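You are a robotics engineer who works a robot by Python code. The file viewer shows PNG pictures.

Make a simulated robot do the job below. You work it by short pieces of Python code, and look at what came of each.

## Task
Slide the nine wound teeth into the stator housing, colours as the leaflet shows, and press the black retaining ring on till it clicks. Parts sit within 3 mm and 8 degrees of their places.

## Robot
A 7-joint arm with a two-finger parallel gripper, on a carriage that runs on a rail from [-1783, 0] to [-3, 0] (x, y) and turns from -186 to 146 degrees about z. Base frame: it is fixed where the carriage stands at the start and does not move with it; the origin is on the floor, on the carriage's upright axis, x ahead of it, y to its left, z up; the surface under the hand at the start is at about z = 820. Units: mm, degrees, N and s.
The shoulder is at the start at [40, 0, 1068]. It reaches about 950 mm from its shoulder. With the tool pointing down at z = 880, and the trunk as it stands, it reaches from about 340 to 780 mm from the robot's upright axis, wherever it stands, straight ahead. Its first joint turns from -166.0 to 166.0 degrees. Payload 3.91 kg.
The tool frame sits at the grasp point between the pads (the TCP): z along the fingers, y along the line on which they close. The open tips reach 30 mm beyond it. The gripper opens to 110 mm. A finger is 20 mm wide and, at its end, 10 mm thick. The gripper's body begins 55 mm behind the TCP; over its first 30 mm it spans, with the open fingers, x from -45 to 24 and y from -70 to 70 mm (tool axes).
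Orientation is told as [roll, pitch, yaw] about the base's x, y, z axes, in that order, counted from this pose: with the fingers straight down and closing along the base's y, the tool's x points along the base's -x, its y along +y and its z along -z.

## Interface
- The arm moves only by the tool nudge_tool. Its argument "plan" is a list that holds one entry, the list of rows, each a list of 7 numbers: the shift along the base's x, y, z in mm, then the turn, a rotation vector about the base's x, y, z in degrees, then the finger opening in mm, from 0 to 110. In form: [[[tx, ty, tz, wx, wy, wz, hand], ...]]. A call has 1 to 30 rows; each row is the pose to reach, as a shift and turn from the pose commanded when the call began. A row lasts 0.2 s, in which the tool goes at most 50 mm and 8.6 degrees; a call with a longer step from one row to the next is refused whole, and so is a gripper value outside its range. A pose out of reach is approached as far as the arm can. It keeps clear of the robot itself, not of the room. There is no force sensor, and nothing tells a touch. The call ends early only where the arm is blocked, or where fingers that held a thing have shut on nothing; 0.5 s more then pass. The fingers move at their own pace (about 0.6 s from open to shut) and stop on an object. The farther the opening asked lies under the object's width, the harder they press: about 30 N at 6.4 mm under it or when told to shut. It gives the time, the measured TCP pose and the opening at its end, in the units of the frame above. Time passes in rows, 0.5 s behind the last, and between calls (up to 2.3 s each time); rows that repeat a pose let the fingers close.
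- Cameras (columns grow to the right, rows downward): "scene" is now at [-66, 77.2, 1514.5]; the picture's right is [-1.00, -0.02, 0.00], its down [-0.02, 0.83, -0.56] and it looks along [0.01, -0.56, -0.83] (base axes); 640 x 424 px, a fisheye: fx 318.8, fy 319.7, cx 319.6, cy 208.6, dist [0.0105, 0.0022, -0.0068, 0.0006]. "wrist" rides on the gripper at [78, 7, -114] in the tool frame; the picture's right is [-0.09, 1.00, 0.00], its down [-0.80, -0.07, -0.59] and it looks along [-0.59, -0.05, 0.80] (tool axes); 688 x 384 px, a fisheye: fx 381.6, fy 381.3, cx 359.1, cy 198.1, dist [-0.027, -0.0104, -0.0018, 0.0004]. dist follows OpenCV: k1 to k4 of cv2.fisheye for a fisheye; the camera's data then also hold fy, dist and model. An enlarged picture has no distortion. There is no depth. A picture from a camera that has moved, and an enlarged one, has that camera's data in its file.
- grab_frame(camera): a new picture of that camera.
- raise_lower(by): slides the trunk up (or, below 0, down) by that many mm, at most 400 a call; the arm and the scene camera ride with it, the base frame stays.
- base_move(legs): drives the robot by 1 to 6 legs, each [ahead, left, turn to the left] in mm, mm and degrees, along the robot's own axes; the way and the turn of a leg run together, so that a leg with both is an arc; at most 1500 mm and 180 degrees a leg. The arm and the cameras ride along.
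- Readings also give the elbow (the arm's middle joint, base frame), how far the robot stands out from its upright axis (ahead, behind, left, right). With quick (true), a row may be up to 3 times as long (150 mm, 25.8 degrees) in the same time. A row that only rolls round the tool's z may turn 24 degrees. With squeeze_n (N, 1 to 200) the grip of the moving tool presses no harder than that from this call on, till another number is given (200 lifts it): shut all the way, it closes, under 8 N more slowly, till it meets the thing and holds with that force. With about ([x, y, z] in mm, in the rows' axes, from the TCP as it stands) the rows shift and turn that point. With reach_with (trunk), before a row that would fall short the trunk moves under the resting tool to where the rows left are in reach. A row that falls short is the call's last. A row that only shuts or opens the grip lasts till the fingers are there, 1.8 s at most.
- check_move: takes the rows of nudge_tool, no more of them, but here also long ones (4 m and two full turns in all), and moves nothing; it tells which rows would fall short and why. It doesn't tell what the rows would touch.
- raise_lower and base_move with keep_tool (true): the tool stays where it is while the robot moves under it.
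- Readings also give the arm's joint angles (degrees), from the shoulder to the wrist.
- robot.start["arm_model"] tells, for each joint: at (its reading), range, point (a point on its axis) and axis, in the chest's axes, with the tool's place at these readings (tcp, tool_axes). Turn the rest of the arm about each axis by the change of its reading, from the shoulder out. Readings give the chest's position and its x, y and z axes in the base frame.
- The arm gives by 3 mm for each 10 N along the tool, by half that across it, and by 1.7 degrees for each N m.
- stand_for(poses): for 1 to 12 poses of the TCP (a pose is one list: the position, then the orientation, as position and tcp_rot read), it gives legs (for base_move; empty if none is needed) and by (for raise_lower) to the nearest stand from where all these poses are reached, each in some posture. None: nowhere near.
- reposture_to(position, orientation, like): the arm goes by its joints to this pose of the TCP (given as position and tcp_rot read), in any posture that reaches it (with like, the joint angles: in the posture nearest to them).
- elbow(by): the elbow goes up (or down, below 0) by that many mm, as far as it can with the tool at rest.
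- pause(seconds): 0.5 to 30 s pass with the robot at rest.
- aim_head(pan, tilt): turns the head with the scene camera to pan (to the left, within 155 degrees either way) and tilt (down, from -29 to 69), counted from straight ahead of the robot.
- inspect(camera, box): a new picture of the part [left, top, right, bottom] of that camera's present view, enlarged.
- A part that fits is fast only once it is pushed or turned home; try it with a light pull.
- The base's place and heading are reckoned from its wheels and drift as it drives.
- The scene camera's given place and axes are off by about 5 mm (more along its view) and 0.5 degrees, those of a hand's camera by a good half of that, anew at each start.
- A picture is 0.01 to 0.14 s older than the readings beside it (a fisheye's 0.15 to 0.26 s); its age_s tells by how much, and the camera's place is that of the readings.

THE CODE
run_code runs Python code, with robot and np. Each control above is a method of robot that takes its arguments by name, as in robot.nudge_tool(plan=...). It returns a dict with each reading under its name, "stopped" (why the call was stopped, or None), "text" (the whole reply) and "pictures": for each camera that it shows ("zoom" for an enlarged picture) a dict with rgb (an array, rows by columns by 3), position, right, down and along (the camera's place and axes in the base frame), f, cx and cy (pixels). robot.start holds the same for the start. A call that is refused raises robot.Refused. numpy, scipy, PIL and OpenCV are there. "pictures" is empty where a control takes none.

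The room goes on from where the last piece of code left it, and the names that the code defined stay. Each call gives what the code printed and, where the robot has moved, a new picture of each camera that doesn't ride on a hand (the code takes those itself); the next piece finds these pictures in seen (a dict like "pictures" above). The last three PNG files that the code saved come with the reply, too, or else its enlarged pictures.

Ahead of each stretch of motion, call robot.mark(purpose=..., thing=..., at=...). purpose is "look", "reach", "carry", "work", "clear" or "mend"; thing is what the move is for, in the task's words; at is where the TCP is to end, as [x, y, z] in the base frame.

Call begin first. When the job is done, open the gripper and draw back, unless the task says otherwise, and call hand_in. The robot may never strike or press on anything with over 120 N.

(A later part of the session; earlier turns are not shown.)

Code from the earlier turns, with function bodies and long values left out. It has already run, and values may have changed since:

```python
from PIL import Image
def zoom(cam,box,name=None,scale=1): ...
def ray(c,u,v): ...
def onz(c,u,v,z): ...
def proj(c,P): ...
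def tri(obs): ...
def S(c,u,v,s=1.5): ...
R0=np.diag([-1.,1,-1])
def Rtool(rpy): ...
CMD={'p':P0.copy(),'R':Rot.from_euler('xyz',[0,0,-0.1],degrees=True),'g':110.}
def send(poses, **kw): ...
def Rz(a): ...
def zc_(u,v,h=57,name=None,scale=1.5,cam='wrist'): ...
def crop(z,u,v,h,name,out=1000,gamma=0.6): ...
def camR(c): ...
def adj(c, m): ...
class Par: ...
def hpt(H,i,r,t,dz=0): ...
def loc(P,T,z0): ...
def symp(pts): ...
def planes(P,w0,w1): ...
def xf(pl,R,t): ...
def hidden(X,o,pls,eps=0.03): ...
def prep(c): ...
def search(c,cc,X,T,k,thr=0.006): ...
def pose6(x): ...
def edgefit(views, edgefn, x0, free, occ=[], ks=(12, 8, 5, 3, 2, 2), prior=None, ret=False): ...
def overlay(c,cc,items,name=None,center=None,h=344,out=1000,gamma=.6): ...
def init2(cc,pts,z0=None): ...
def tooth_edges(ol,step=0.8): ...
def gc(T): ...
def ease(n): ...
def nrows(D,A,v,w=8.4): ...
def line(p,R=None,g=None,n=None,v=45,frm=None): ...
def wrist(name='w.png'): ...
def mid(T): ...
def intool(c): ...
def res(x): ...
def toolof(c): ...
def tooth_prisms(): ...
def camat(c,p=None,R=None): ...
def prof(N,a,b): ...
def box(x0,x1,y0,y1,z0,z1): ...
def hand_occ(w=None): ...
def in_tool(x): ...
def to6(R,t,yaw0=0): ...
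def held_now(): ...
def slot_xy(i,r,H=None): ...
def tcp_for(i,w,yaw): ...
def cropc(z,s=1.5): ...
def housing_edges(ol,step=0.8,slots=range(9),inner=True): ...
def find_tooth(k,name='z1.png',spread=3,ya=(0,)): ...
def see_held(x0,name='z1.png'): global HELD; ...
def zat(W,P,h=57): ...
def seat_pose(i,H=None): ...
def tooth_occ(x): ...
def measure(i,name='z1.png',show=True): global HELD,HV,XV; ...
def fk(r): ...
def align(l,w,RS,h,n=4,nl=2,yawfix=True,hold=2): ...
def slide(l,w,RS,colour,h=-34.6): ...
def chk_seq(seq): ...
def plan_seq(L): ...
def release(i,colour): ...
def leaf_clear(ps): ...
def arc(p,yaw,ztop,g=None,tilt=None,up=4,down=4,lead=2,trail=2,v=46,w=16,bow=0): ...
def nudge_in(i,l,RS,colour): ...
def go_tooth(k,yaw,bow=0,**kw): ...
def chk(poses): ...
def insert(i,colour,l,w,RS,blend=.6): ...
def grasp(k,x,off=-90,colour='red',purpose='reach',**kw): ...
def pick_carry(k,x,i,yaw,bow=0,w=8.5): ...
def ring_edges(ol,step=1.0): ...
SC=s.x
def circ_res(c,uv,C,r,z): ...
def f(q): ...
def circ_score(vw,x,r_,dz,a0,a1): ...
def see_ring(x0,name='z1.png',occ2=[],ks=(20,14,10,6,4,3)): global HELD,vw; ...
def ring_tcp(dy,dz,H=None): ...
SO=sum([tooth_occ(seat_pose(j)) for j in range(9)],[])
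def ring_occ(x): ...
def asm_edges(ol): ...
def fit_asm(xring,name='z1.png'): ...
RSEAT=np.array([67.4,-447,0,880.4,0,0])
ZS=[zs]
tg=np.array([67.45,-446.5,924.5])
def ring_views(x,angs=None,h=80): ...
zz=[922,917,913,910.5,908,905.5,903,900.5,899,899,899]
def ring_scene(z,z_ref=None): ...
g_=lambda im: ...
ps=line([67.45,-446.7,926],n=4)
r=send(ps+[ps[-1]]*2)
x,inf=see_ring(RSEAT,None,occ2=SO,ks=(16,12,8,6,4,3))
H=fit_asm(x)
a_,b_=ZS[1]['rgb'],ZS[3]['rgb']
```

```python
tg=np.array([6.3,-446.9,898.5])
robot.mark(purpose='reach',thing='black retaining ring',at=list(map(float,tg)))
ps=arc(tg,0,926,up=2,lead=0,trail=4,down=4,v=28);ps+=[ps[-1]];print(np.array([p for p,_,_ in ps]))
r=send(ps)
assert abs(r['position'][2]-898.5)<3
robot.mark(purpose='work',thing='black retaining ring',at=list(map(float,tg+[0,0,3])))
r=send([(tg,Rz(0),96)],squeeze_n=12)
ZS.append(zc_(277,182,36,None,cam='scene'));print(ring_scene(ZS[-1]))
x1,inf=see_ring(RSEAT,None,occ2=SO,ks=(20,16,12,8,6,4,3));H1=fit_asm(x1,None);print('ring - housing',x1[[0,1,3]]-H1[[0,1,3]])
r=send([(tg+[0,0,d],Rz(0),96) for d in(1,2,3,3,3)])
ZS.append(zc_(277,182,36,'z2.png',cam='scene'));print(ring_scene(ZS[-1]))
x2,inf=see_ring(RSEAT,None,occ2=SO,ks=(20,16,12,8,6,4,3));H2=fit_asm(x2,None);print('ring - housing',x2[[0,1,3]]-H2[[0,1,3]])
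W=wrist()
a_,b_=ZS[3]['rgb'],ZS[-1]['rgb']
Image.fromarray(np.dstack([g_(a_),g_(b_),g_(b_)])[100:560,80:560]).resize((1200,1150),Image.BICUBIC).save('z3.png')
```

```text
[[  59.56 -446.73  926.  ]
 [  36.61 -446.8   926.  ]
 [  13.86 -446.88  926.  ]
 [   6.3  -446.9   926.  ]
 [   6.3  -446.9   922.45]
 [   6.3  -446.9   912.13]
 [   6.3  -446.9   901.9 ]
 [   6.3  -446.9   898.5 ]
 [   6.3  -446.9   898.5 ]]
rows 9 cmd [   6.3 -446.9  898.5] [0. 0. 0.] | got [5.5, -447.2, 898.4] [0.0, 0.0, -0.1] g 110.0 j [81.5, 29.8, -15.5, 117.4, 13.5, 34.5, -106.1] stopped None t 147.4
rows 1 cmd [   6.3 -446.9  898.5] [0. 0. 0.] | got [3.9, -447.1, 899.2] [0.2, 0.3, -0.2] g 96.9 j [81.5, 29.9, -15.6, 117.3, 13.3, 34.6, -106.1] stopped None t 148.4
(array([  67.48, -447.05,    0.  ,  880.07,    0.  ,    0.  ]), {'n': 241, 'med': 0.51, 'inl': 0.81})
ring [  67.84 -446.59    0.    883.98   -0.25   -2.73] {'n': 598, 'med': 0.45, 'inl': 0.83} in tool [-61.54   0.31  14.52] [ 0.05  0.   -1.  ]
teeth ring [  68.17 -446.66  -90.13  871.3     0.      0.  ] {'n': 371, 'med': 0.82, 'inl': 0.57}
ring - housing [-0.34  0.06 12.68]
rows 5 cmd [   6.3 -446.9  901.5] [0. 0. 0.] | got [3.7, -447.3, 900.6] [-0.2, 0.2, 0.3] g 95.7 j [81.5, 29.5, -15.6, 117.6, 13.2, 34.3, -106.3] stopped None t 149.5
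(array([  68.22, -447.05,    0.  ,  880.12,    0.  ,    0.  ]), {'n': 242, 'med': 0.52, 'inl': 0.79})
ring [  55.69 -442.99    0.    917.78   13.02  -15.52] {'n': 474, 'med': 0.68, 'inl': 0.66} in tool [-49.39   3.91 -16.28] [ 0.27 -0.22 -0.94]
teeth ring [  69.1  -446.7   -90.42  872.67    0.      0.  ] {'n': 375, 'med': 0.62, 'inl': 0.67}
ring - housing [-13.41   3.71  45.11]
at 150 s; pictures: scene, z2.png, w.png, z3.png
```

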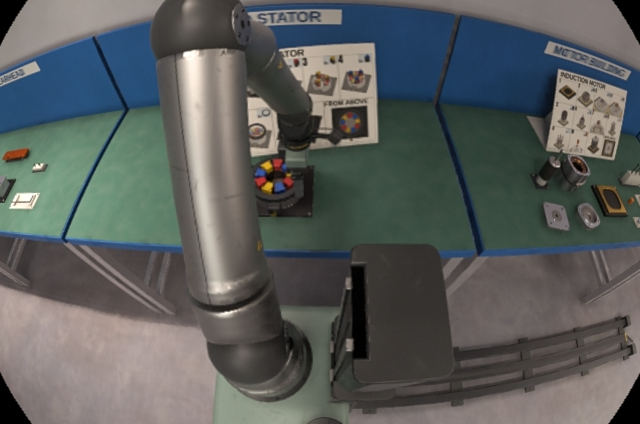

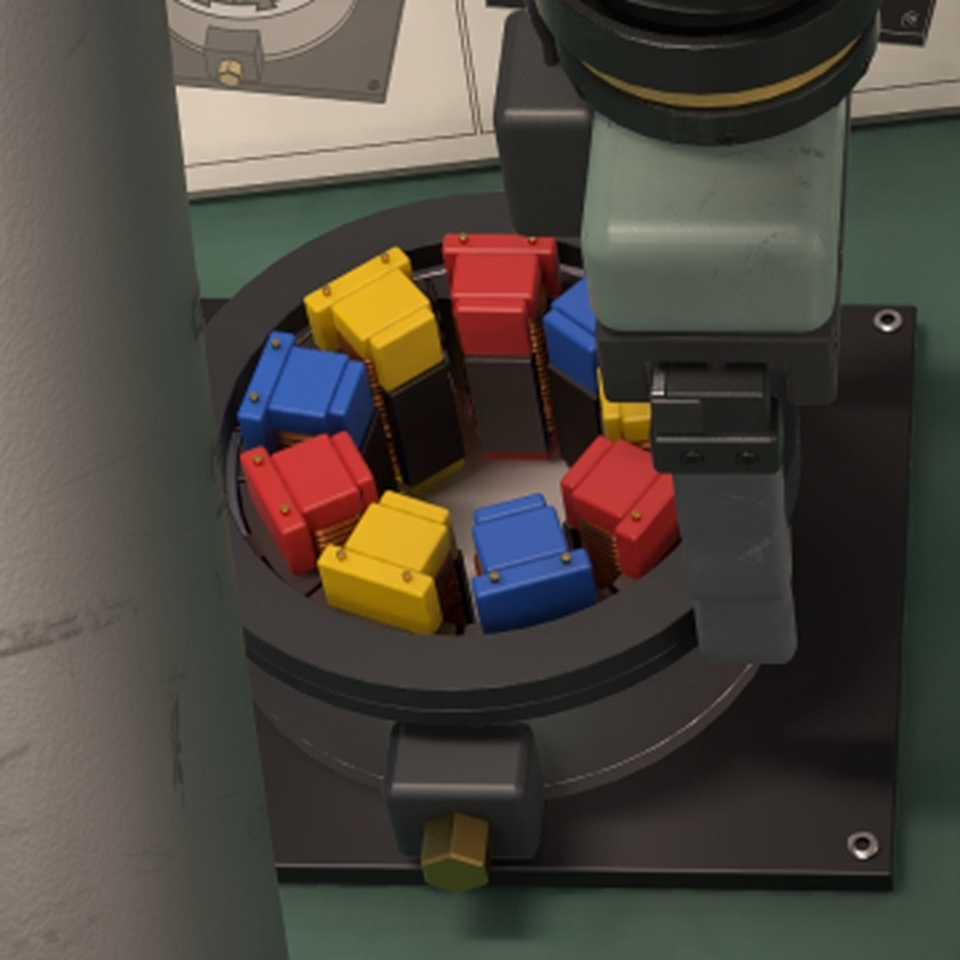

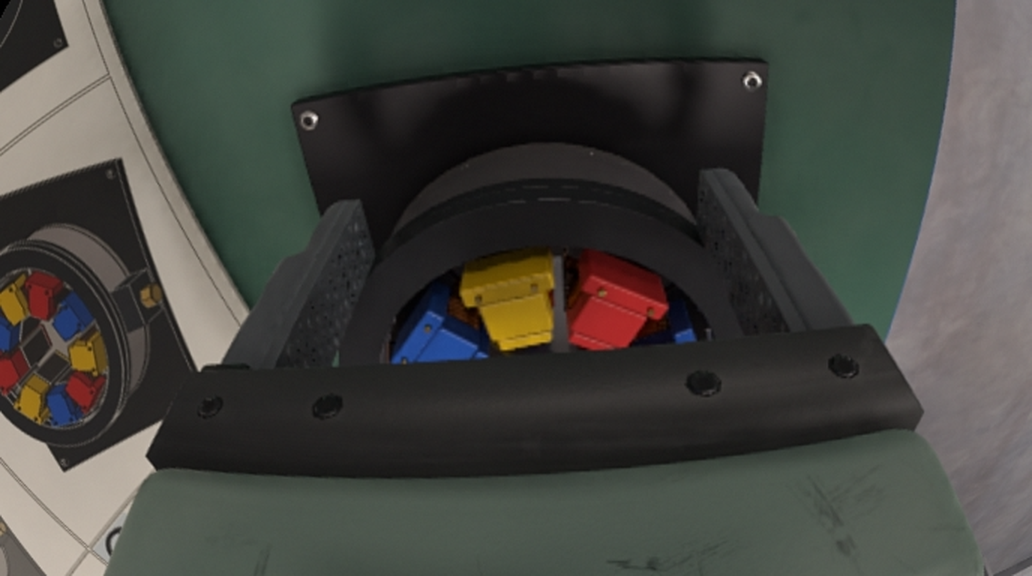

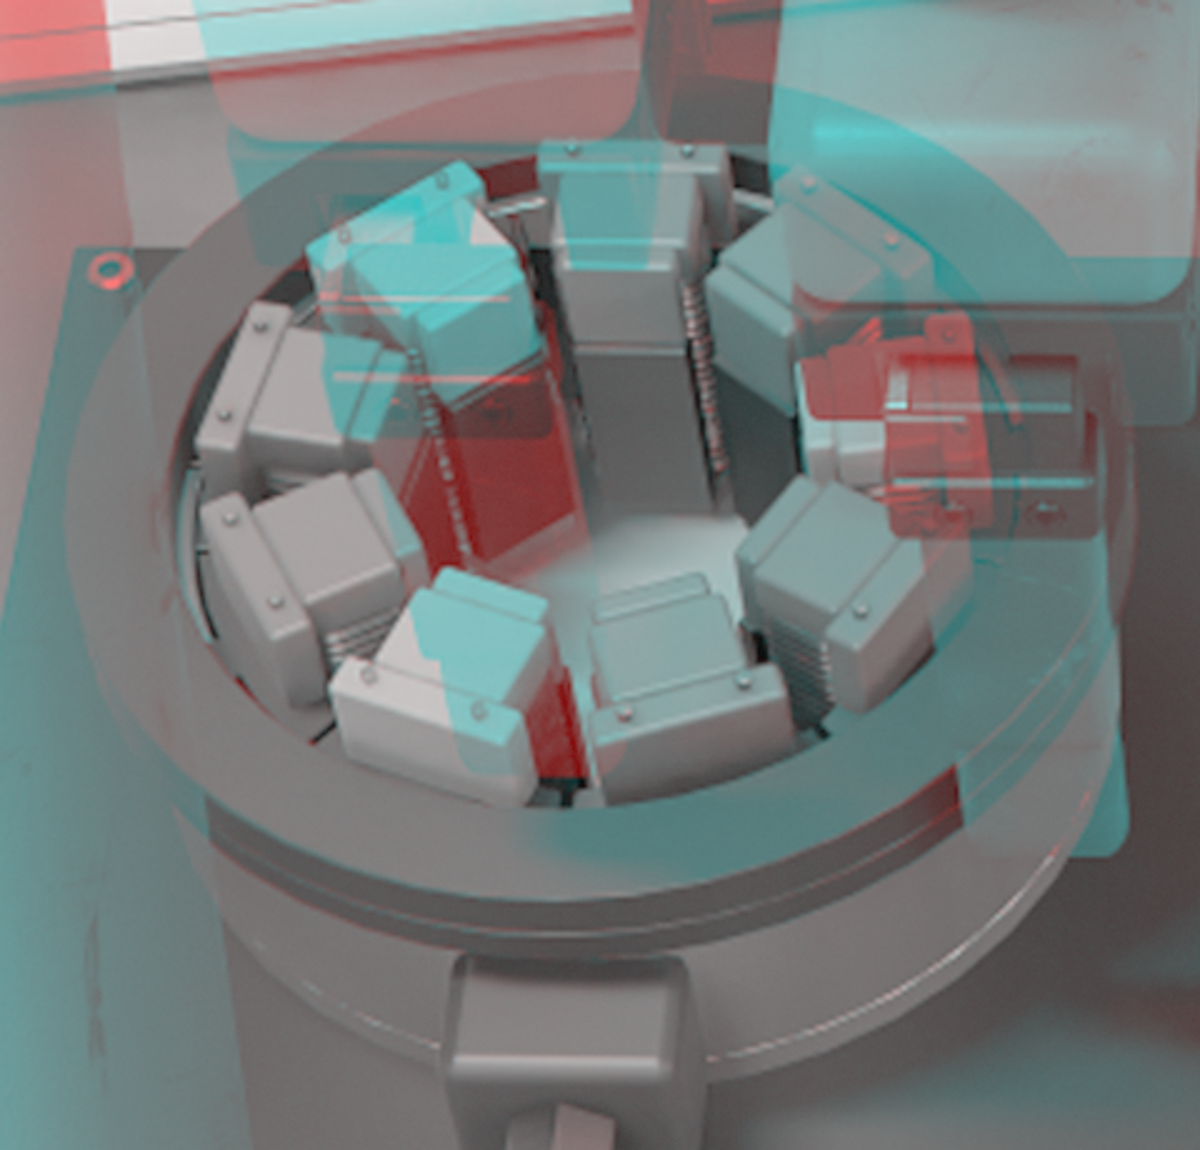

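```python
tg2=np.array([6.3,-440,1040.])
robot.mark(purpose='clear',thing='black retaining ring',at=list(map(float,tg2)))
ps=[(CMD['p'].copy(),Rz(0),110)]+line(tg2,g=110,n=7)
r=send(ps,squeeze_n=200);robot.pause(seconds=0.5)
W=wrist()
z=zat(W,[67.4,-447,878],92);z2=zat(W,[67.4,-447,880],66);vw=[(z,camat(z)),(z2,camat(z2))]
x,inf=edgefit(vw,ring_edges,RSEAT,[0,1,3],hand_occ()+SO,ks=(10,8,6,4,3));print('ring',x,inf,edgefit(vw,ring_edges,x,[0,1,3,4,5],hand_occ()+SO,ks=(3,2)))
H=fit_asm(x,None);print('ring - housing',x[[0,1,3]]-H[[0,1,3]])
occ=hand_occ()+ring_occ(x)
for j in range(9):
    so=sum([tooth_occ(seat_pose(m,H)) for m in range(9) if m!=j],[])
    y,inf=edgefit(vw,tooth_edges,seat_pose(j,H),[0,1,2],occ+so,ks=(5,3,2));print(j,y[:3]-seat_pose(j,H)[:3],inf)
crop(z,344,344,344,'z1.png',out=1000,gamma=.7)
ZS.append(zc_(277,182,36,'z2.png',cam='scene'));print(ring_scene(ZS[-1]))
a_,b_=ZS[3]['rgb'],ZS[-1]['rgb']
Image.fromarray(np.dstack([g_(a_),g_(b_),g_(b_)])[100:560,80:560]).resize((1200,1150),Image.BICUBIC).save('z3.png')
```

```text
rows 8 cmd [   6.3 -440.  1040. ] [0. 0. 0.] | got [5.9, -438.7, 1039.3] [-0.2, 0.2, 0.3] g 109.9 j [77.2, 14.5, -19.7, 112.7, 5.8, 53.5, -100.0] stopped None t 151.8
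ring [  68.82 -446.7     0.    879.89    0.      0.  ] {'n': 1219, 'med': 0.48, 'inl': 0.74} (array([  68.76, -446.69,    0.  ,  880.1 ,    0.15,    0.03]), {'n': 1154, 'med': 0.37, 'inl': 0.83})
teeth ring [  67.49 -446.63  -90.37  872.88    0.      0.  ] {'n': 2085, 'med': 0.58, 'inl': 0.71}
ring - housing [ 1.32 -0.06  7.01]
0 [0.04 0.06 0.46] {'n': 408, 'med': 0.44, 'inl': 0.82}
1 [-0.06 -0.01 -0.04] {'n': 560, 'med': 0.31, 'inl': 0.88}
2 [ 0.08  0.14 -0.06] {'n': 848, 'med': 0.37, 'inl': 0.88}
3 [ 0.02 -0.17 -0.17] {'n': 669, 'med': 0.33, 'inl': 0.94}
4 [ 0.44  0.06 -0.36] {'n': 403, 'med': 0.39, 'inl': 0.9}
5 [-0.08 -0.04  0.15] {'n': 328, 'med': 0.37, 'inl': 0.86}
6 [-0.18 -0.17  0.63] {'n': 504, 'med': 0.43, 'inl': 0.79}
7 [-0.01  0.08  0.02] {'n': 356, 'med': 0.66, 'inl': 0.65}
8 [ 0.11 -0.04  0.57] {'n': 344, 'med': 0.39, 'inl': 0.73}
(array([  67.89, -447.05,    0.  ,  880.1 ,    0.  ,    0.  ]), {'n': 370, 'med': 0.62, 'inl': 0.82})
at 152 s; pictures: scene, z1.png, z2.png, z3.png
```

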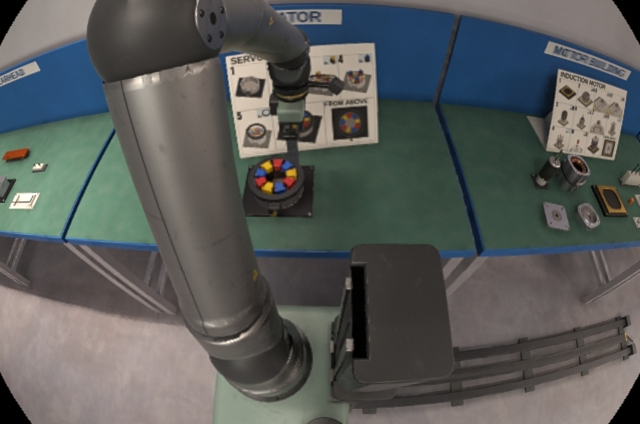

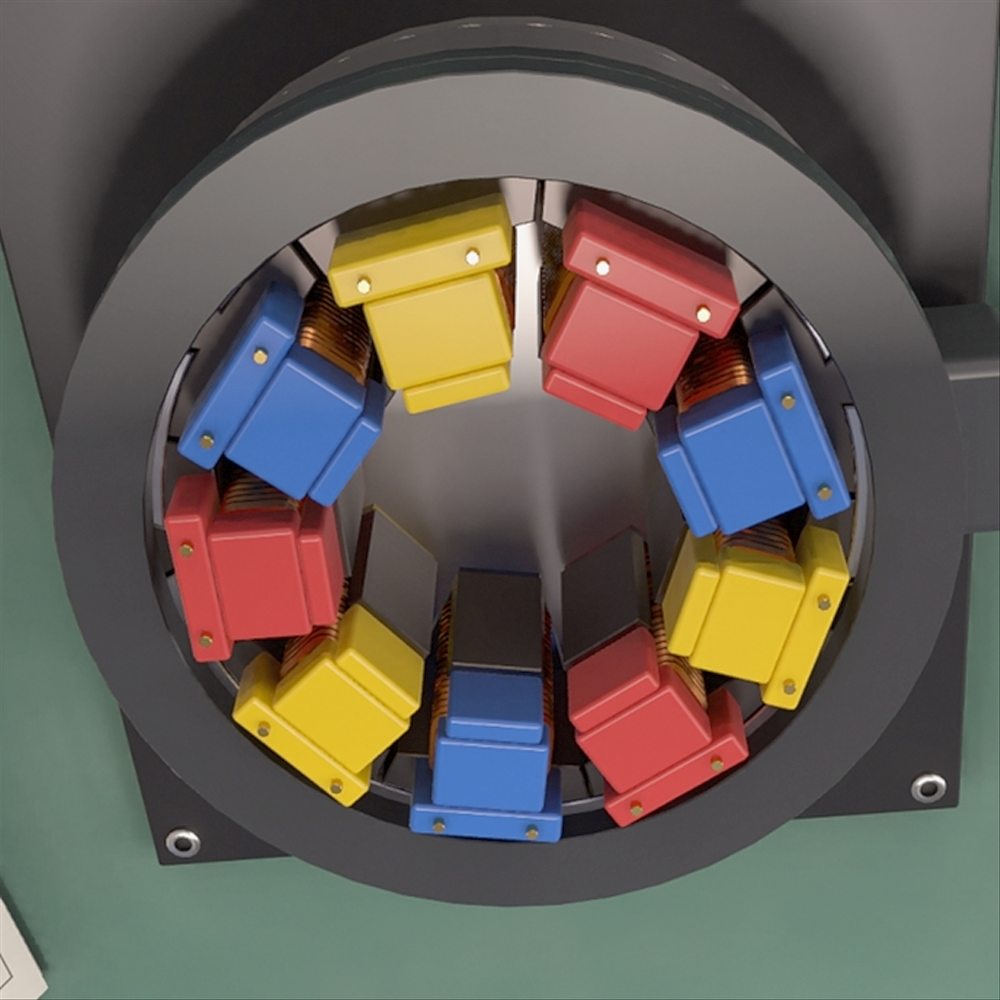

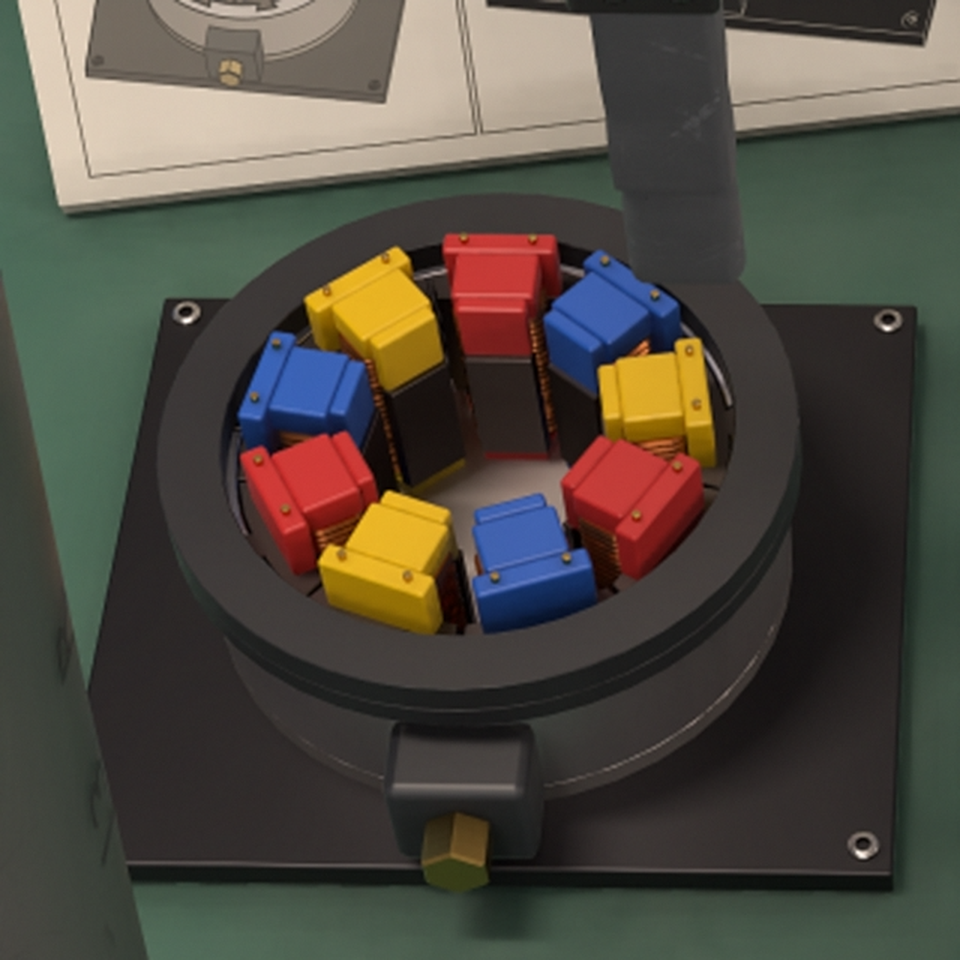

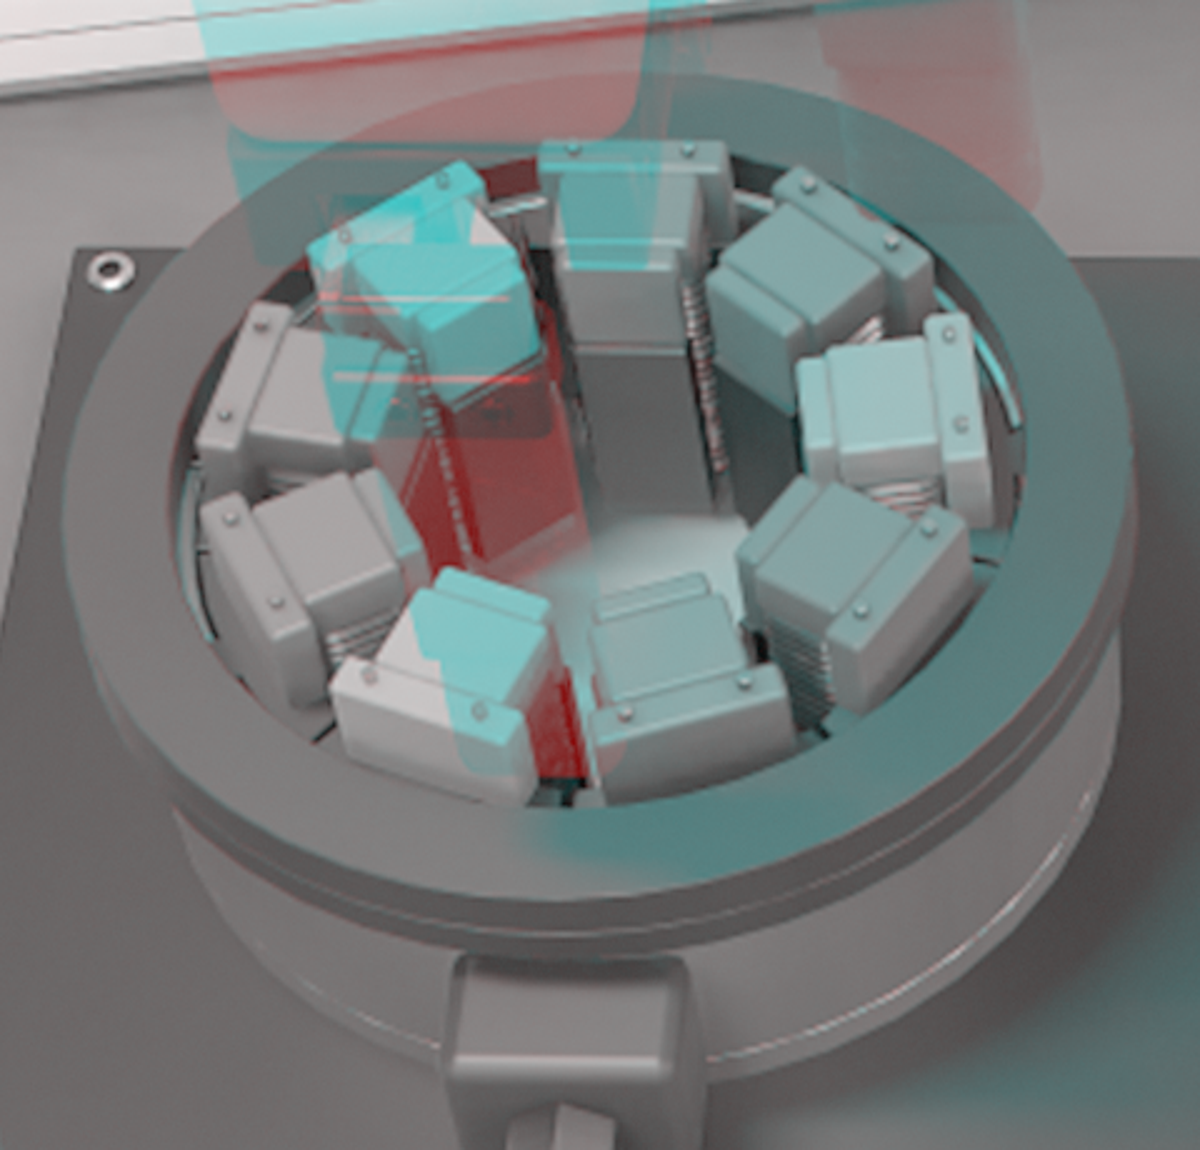

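Request:
hand_in()

```text
Handed in.
```

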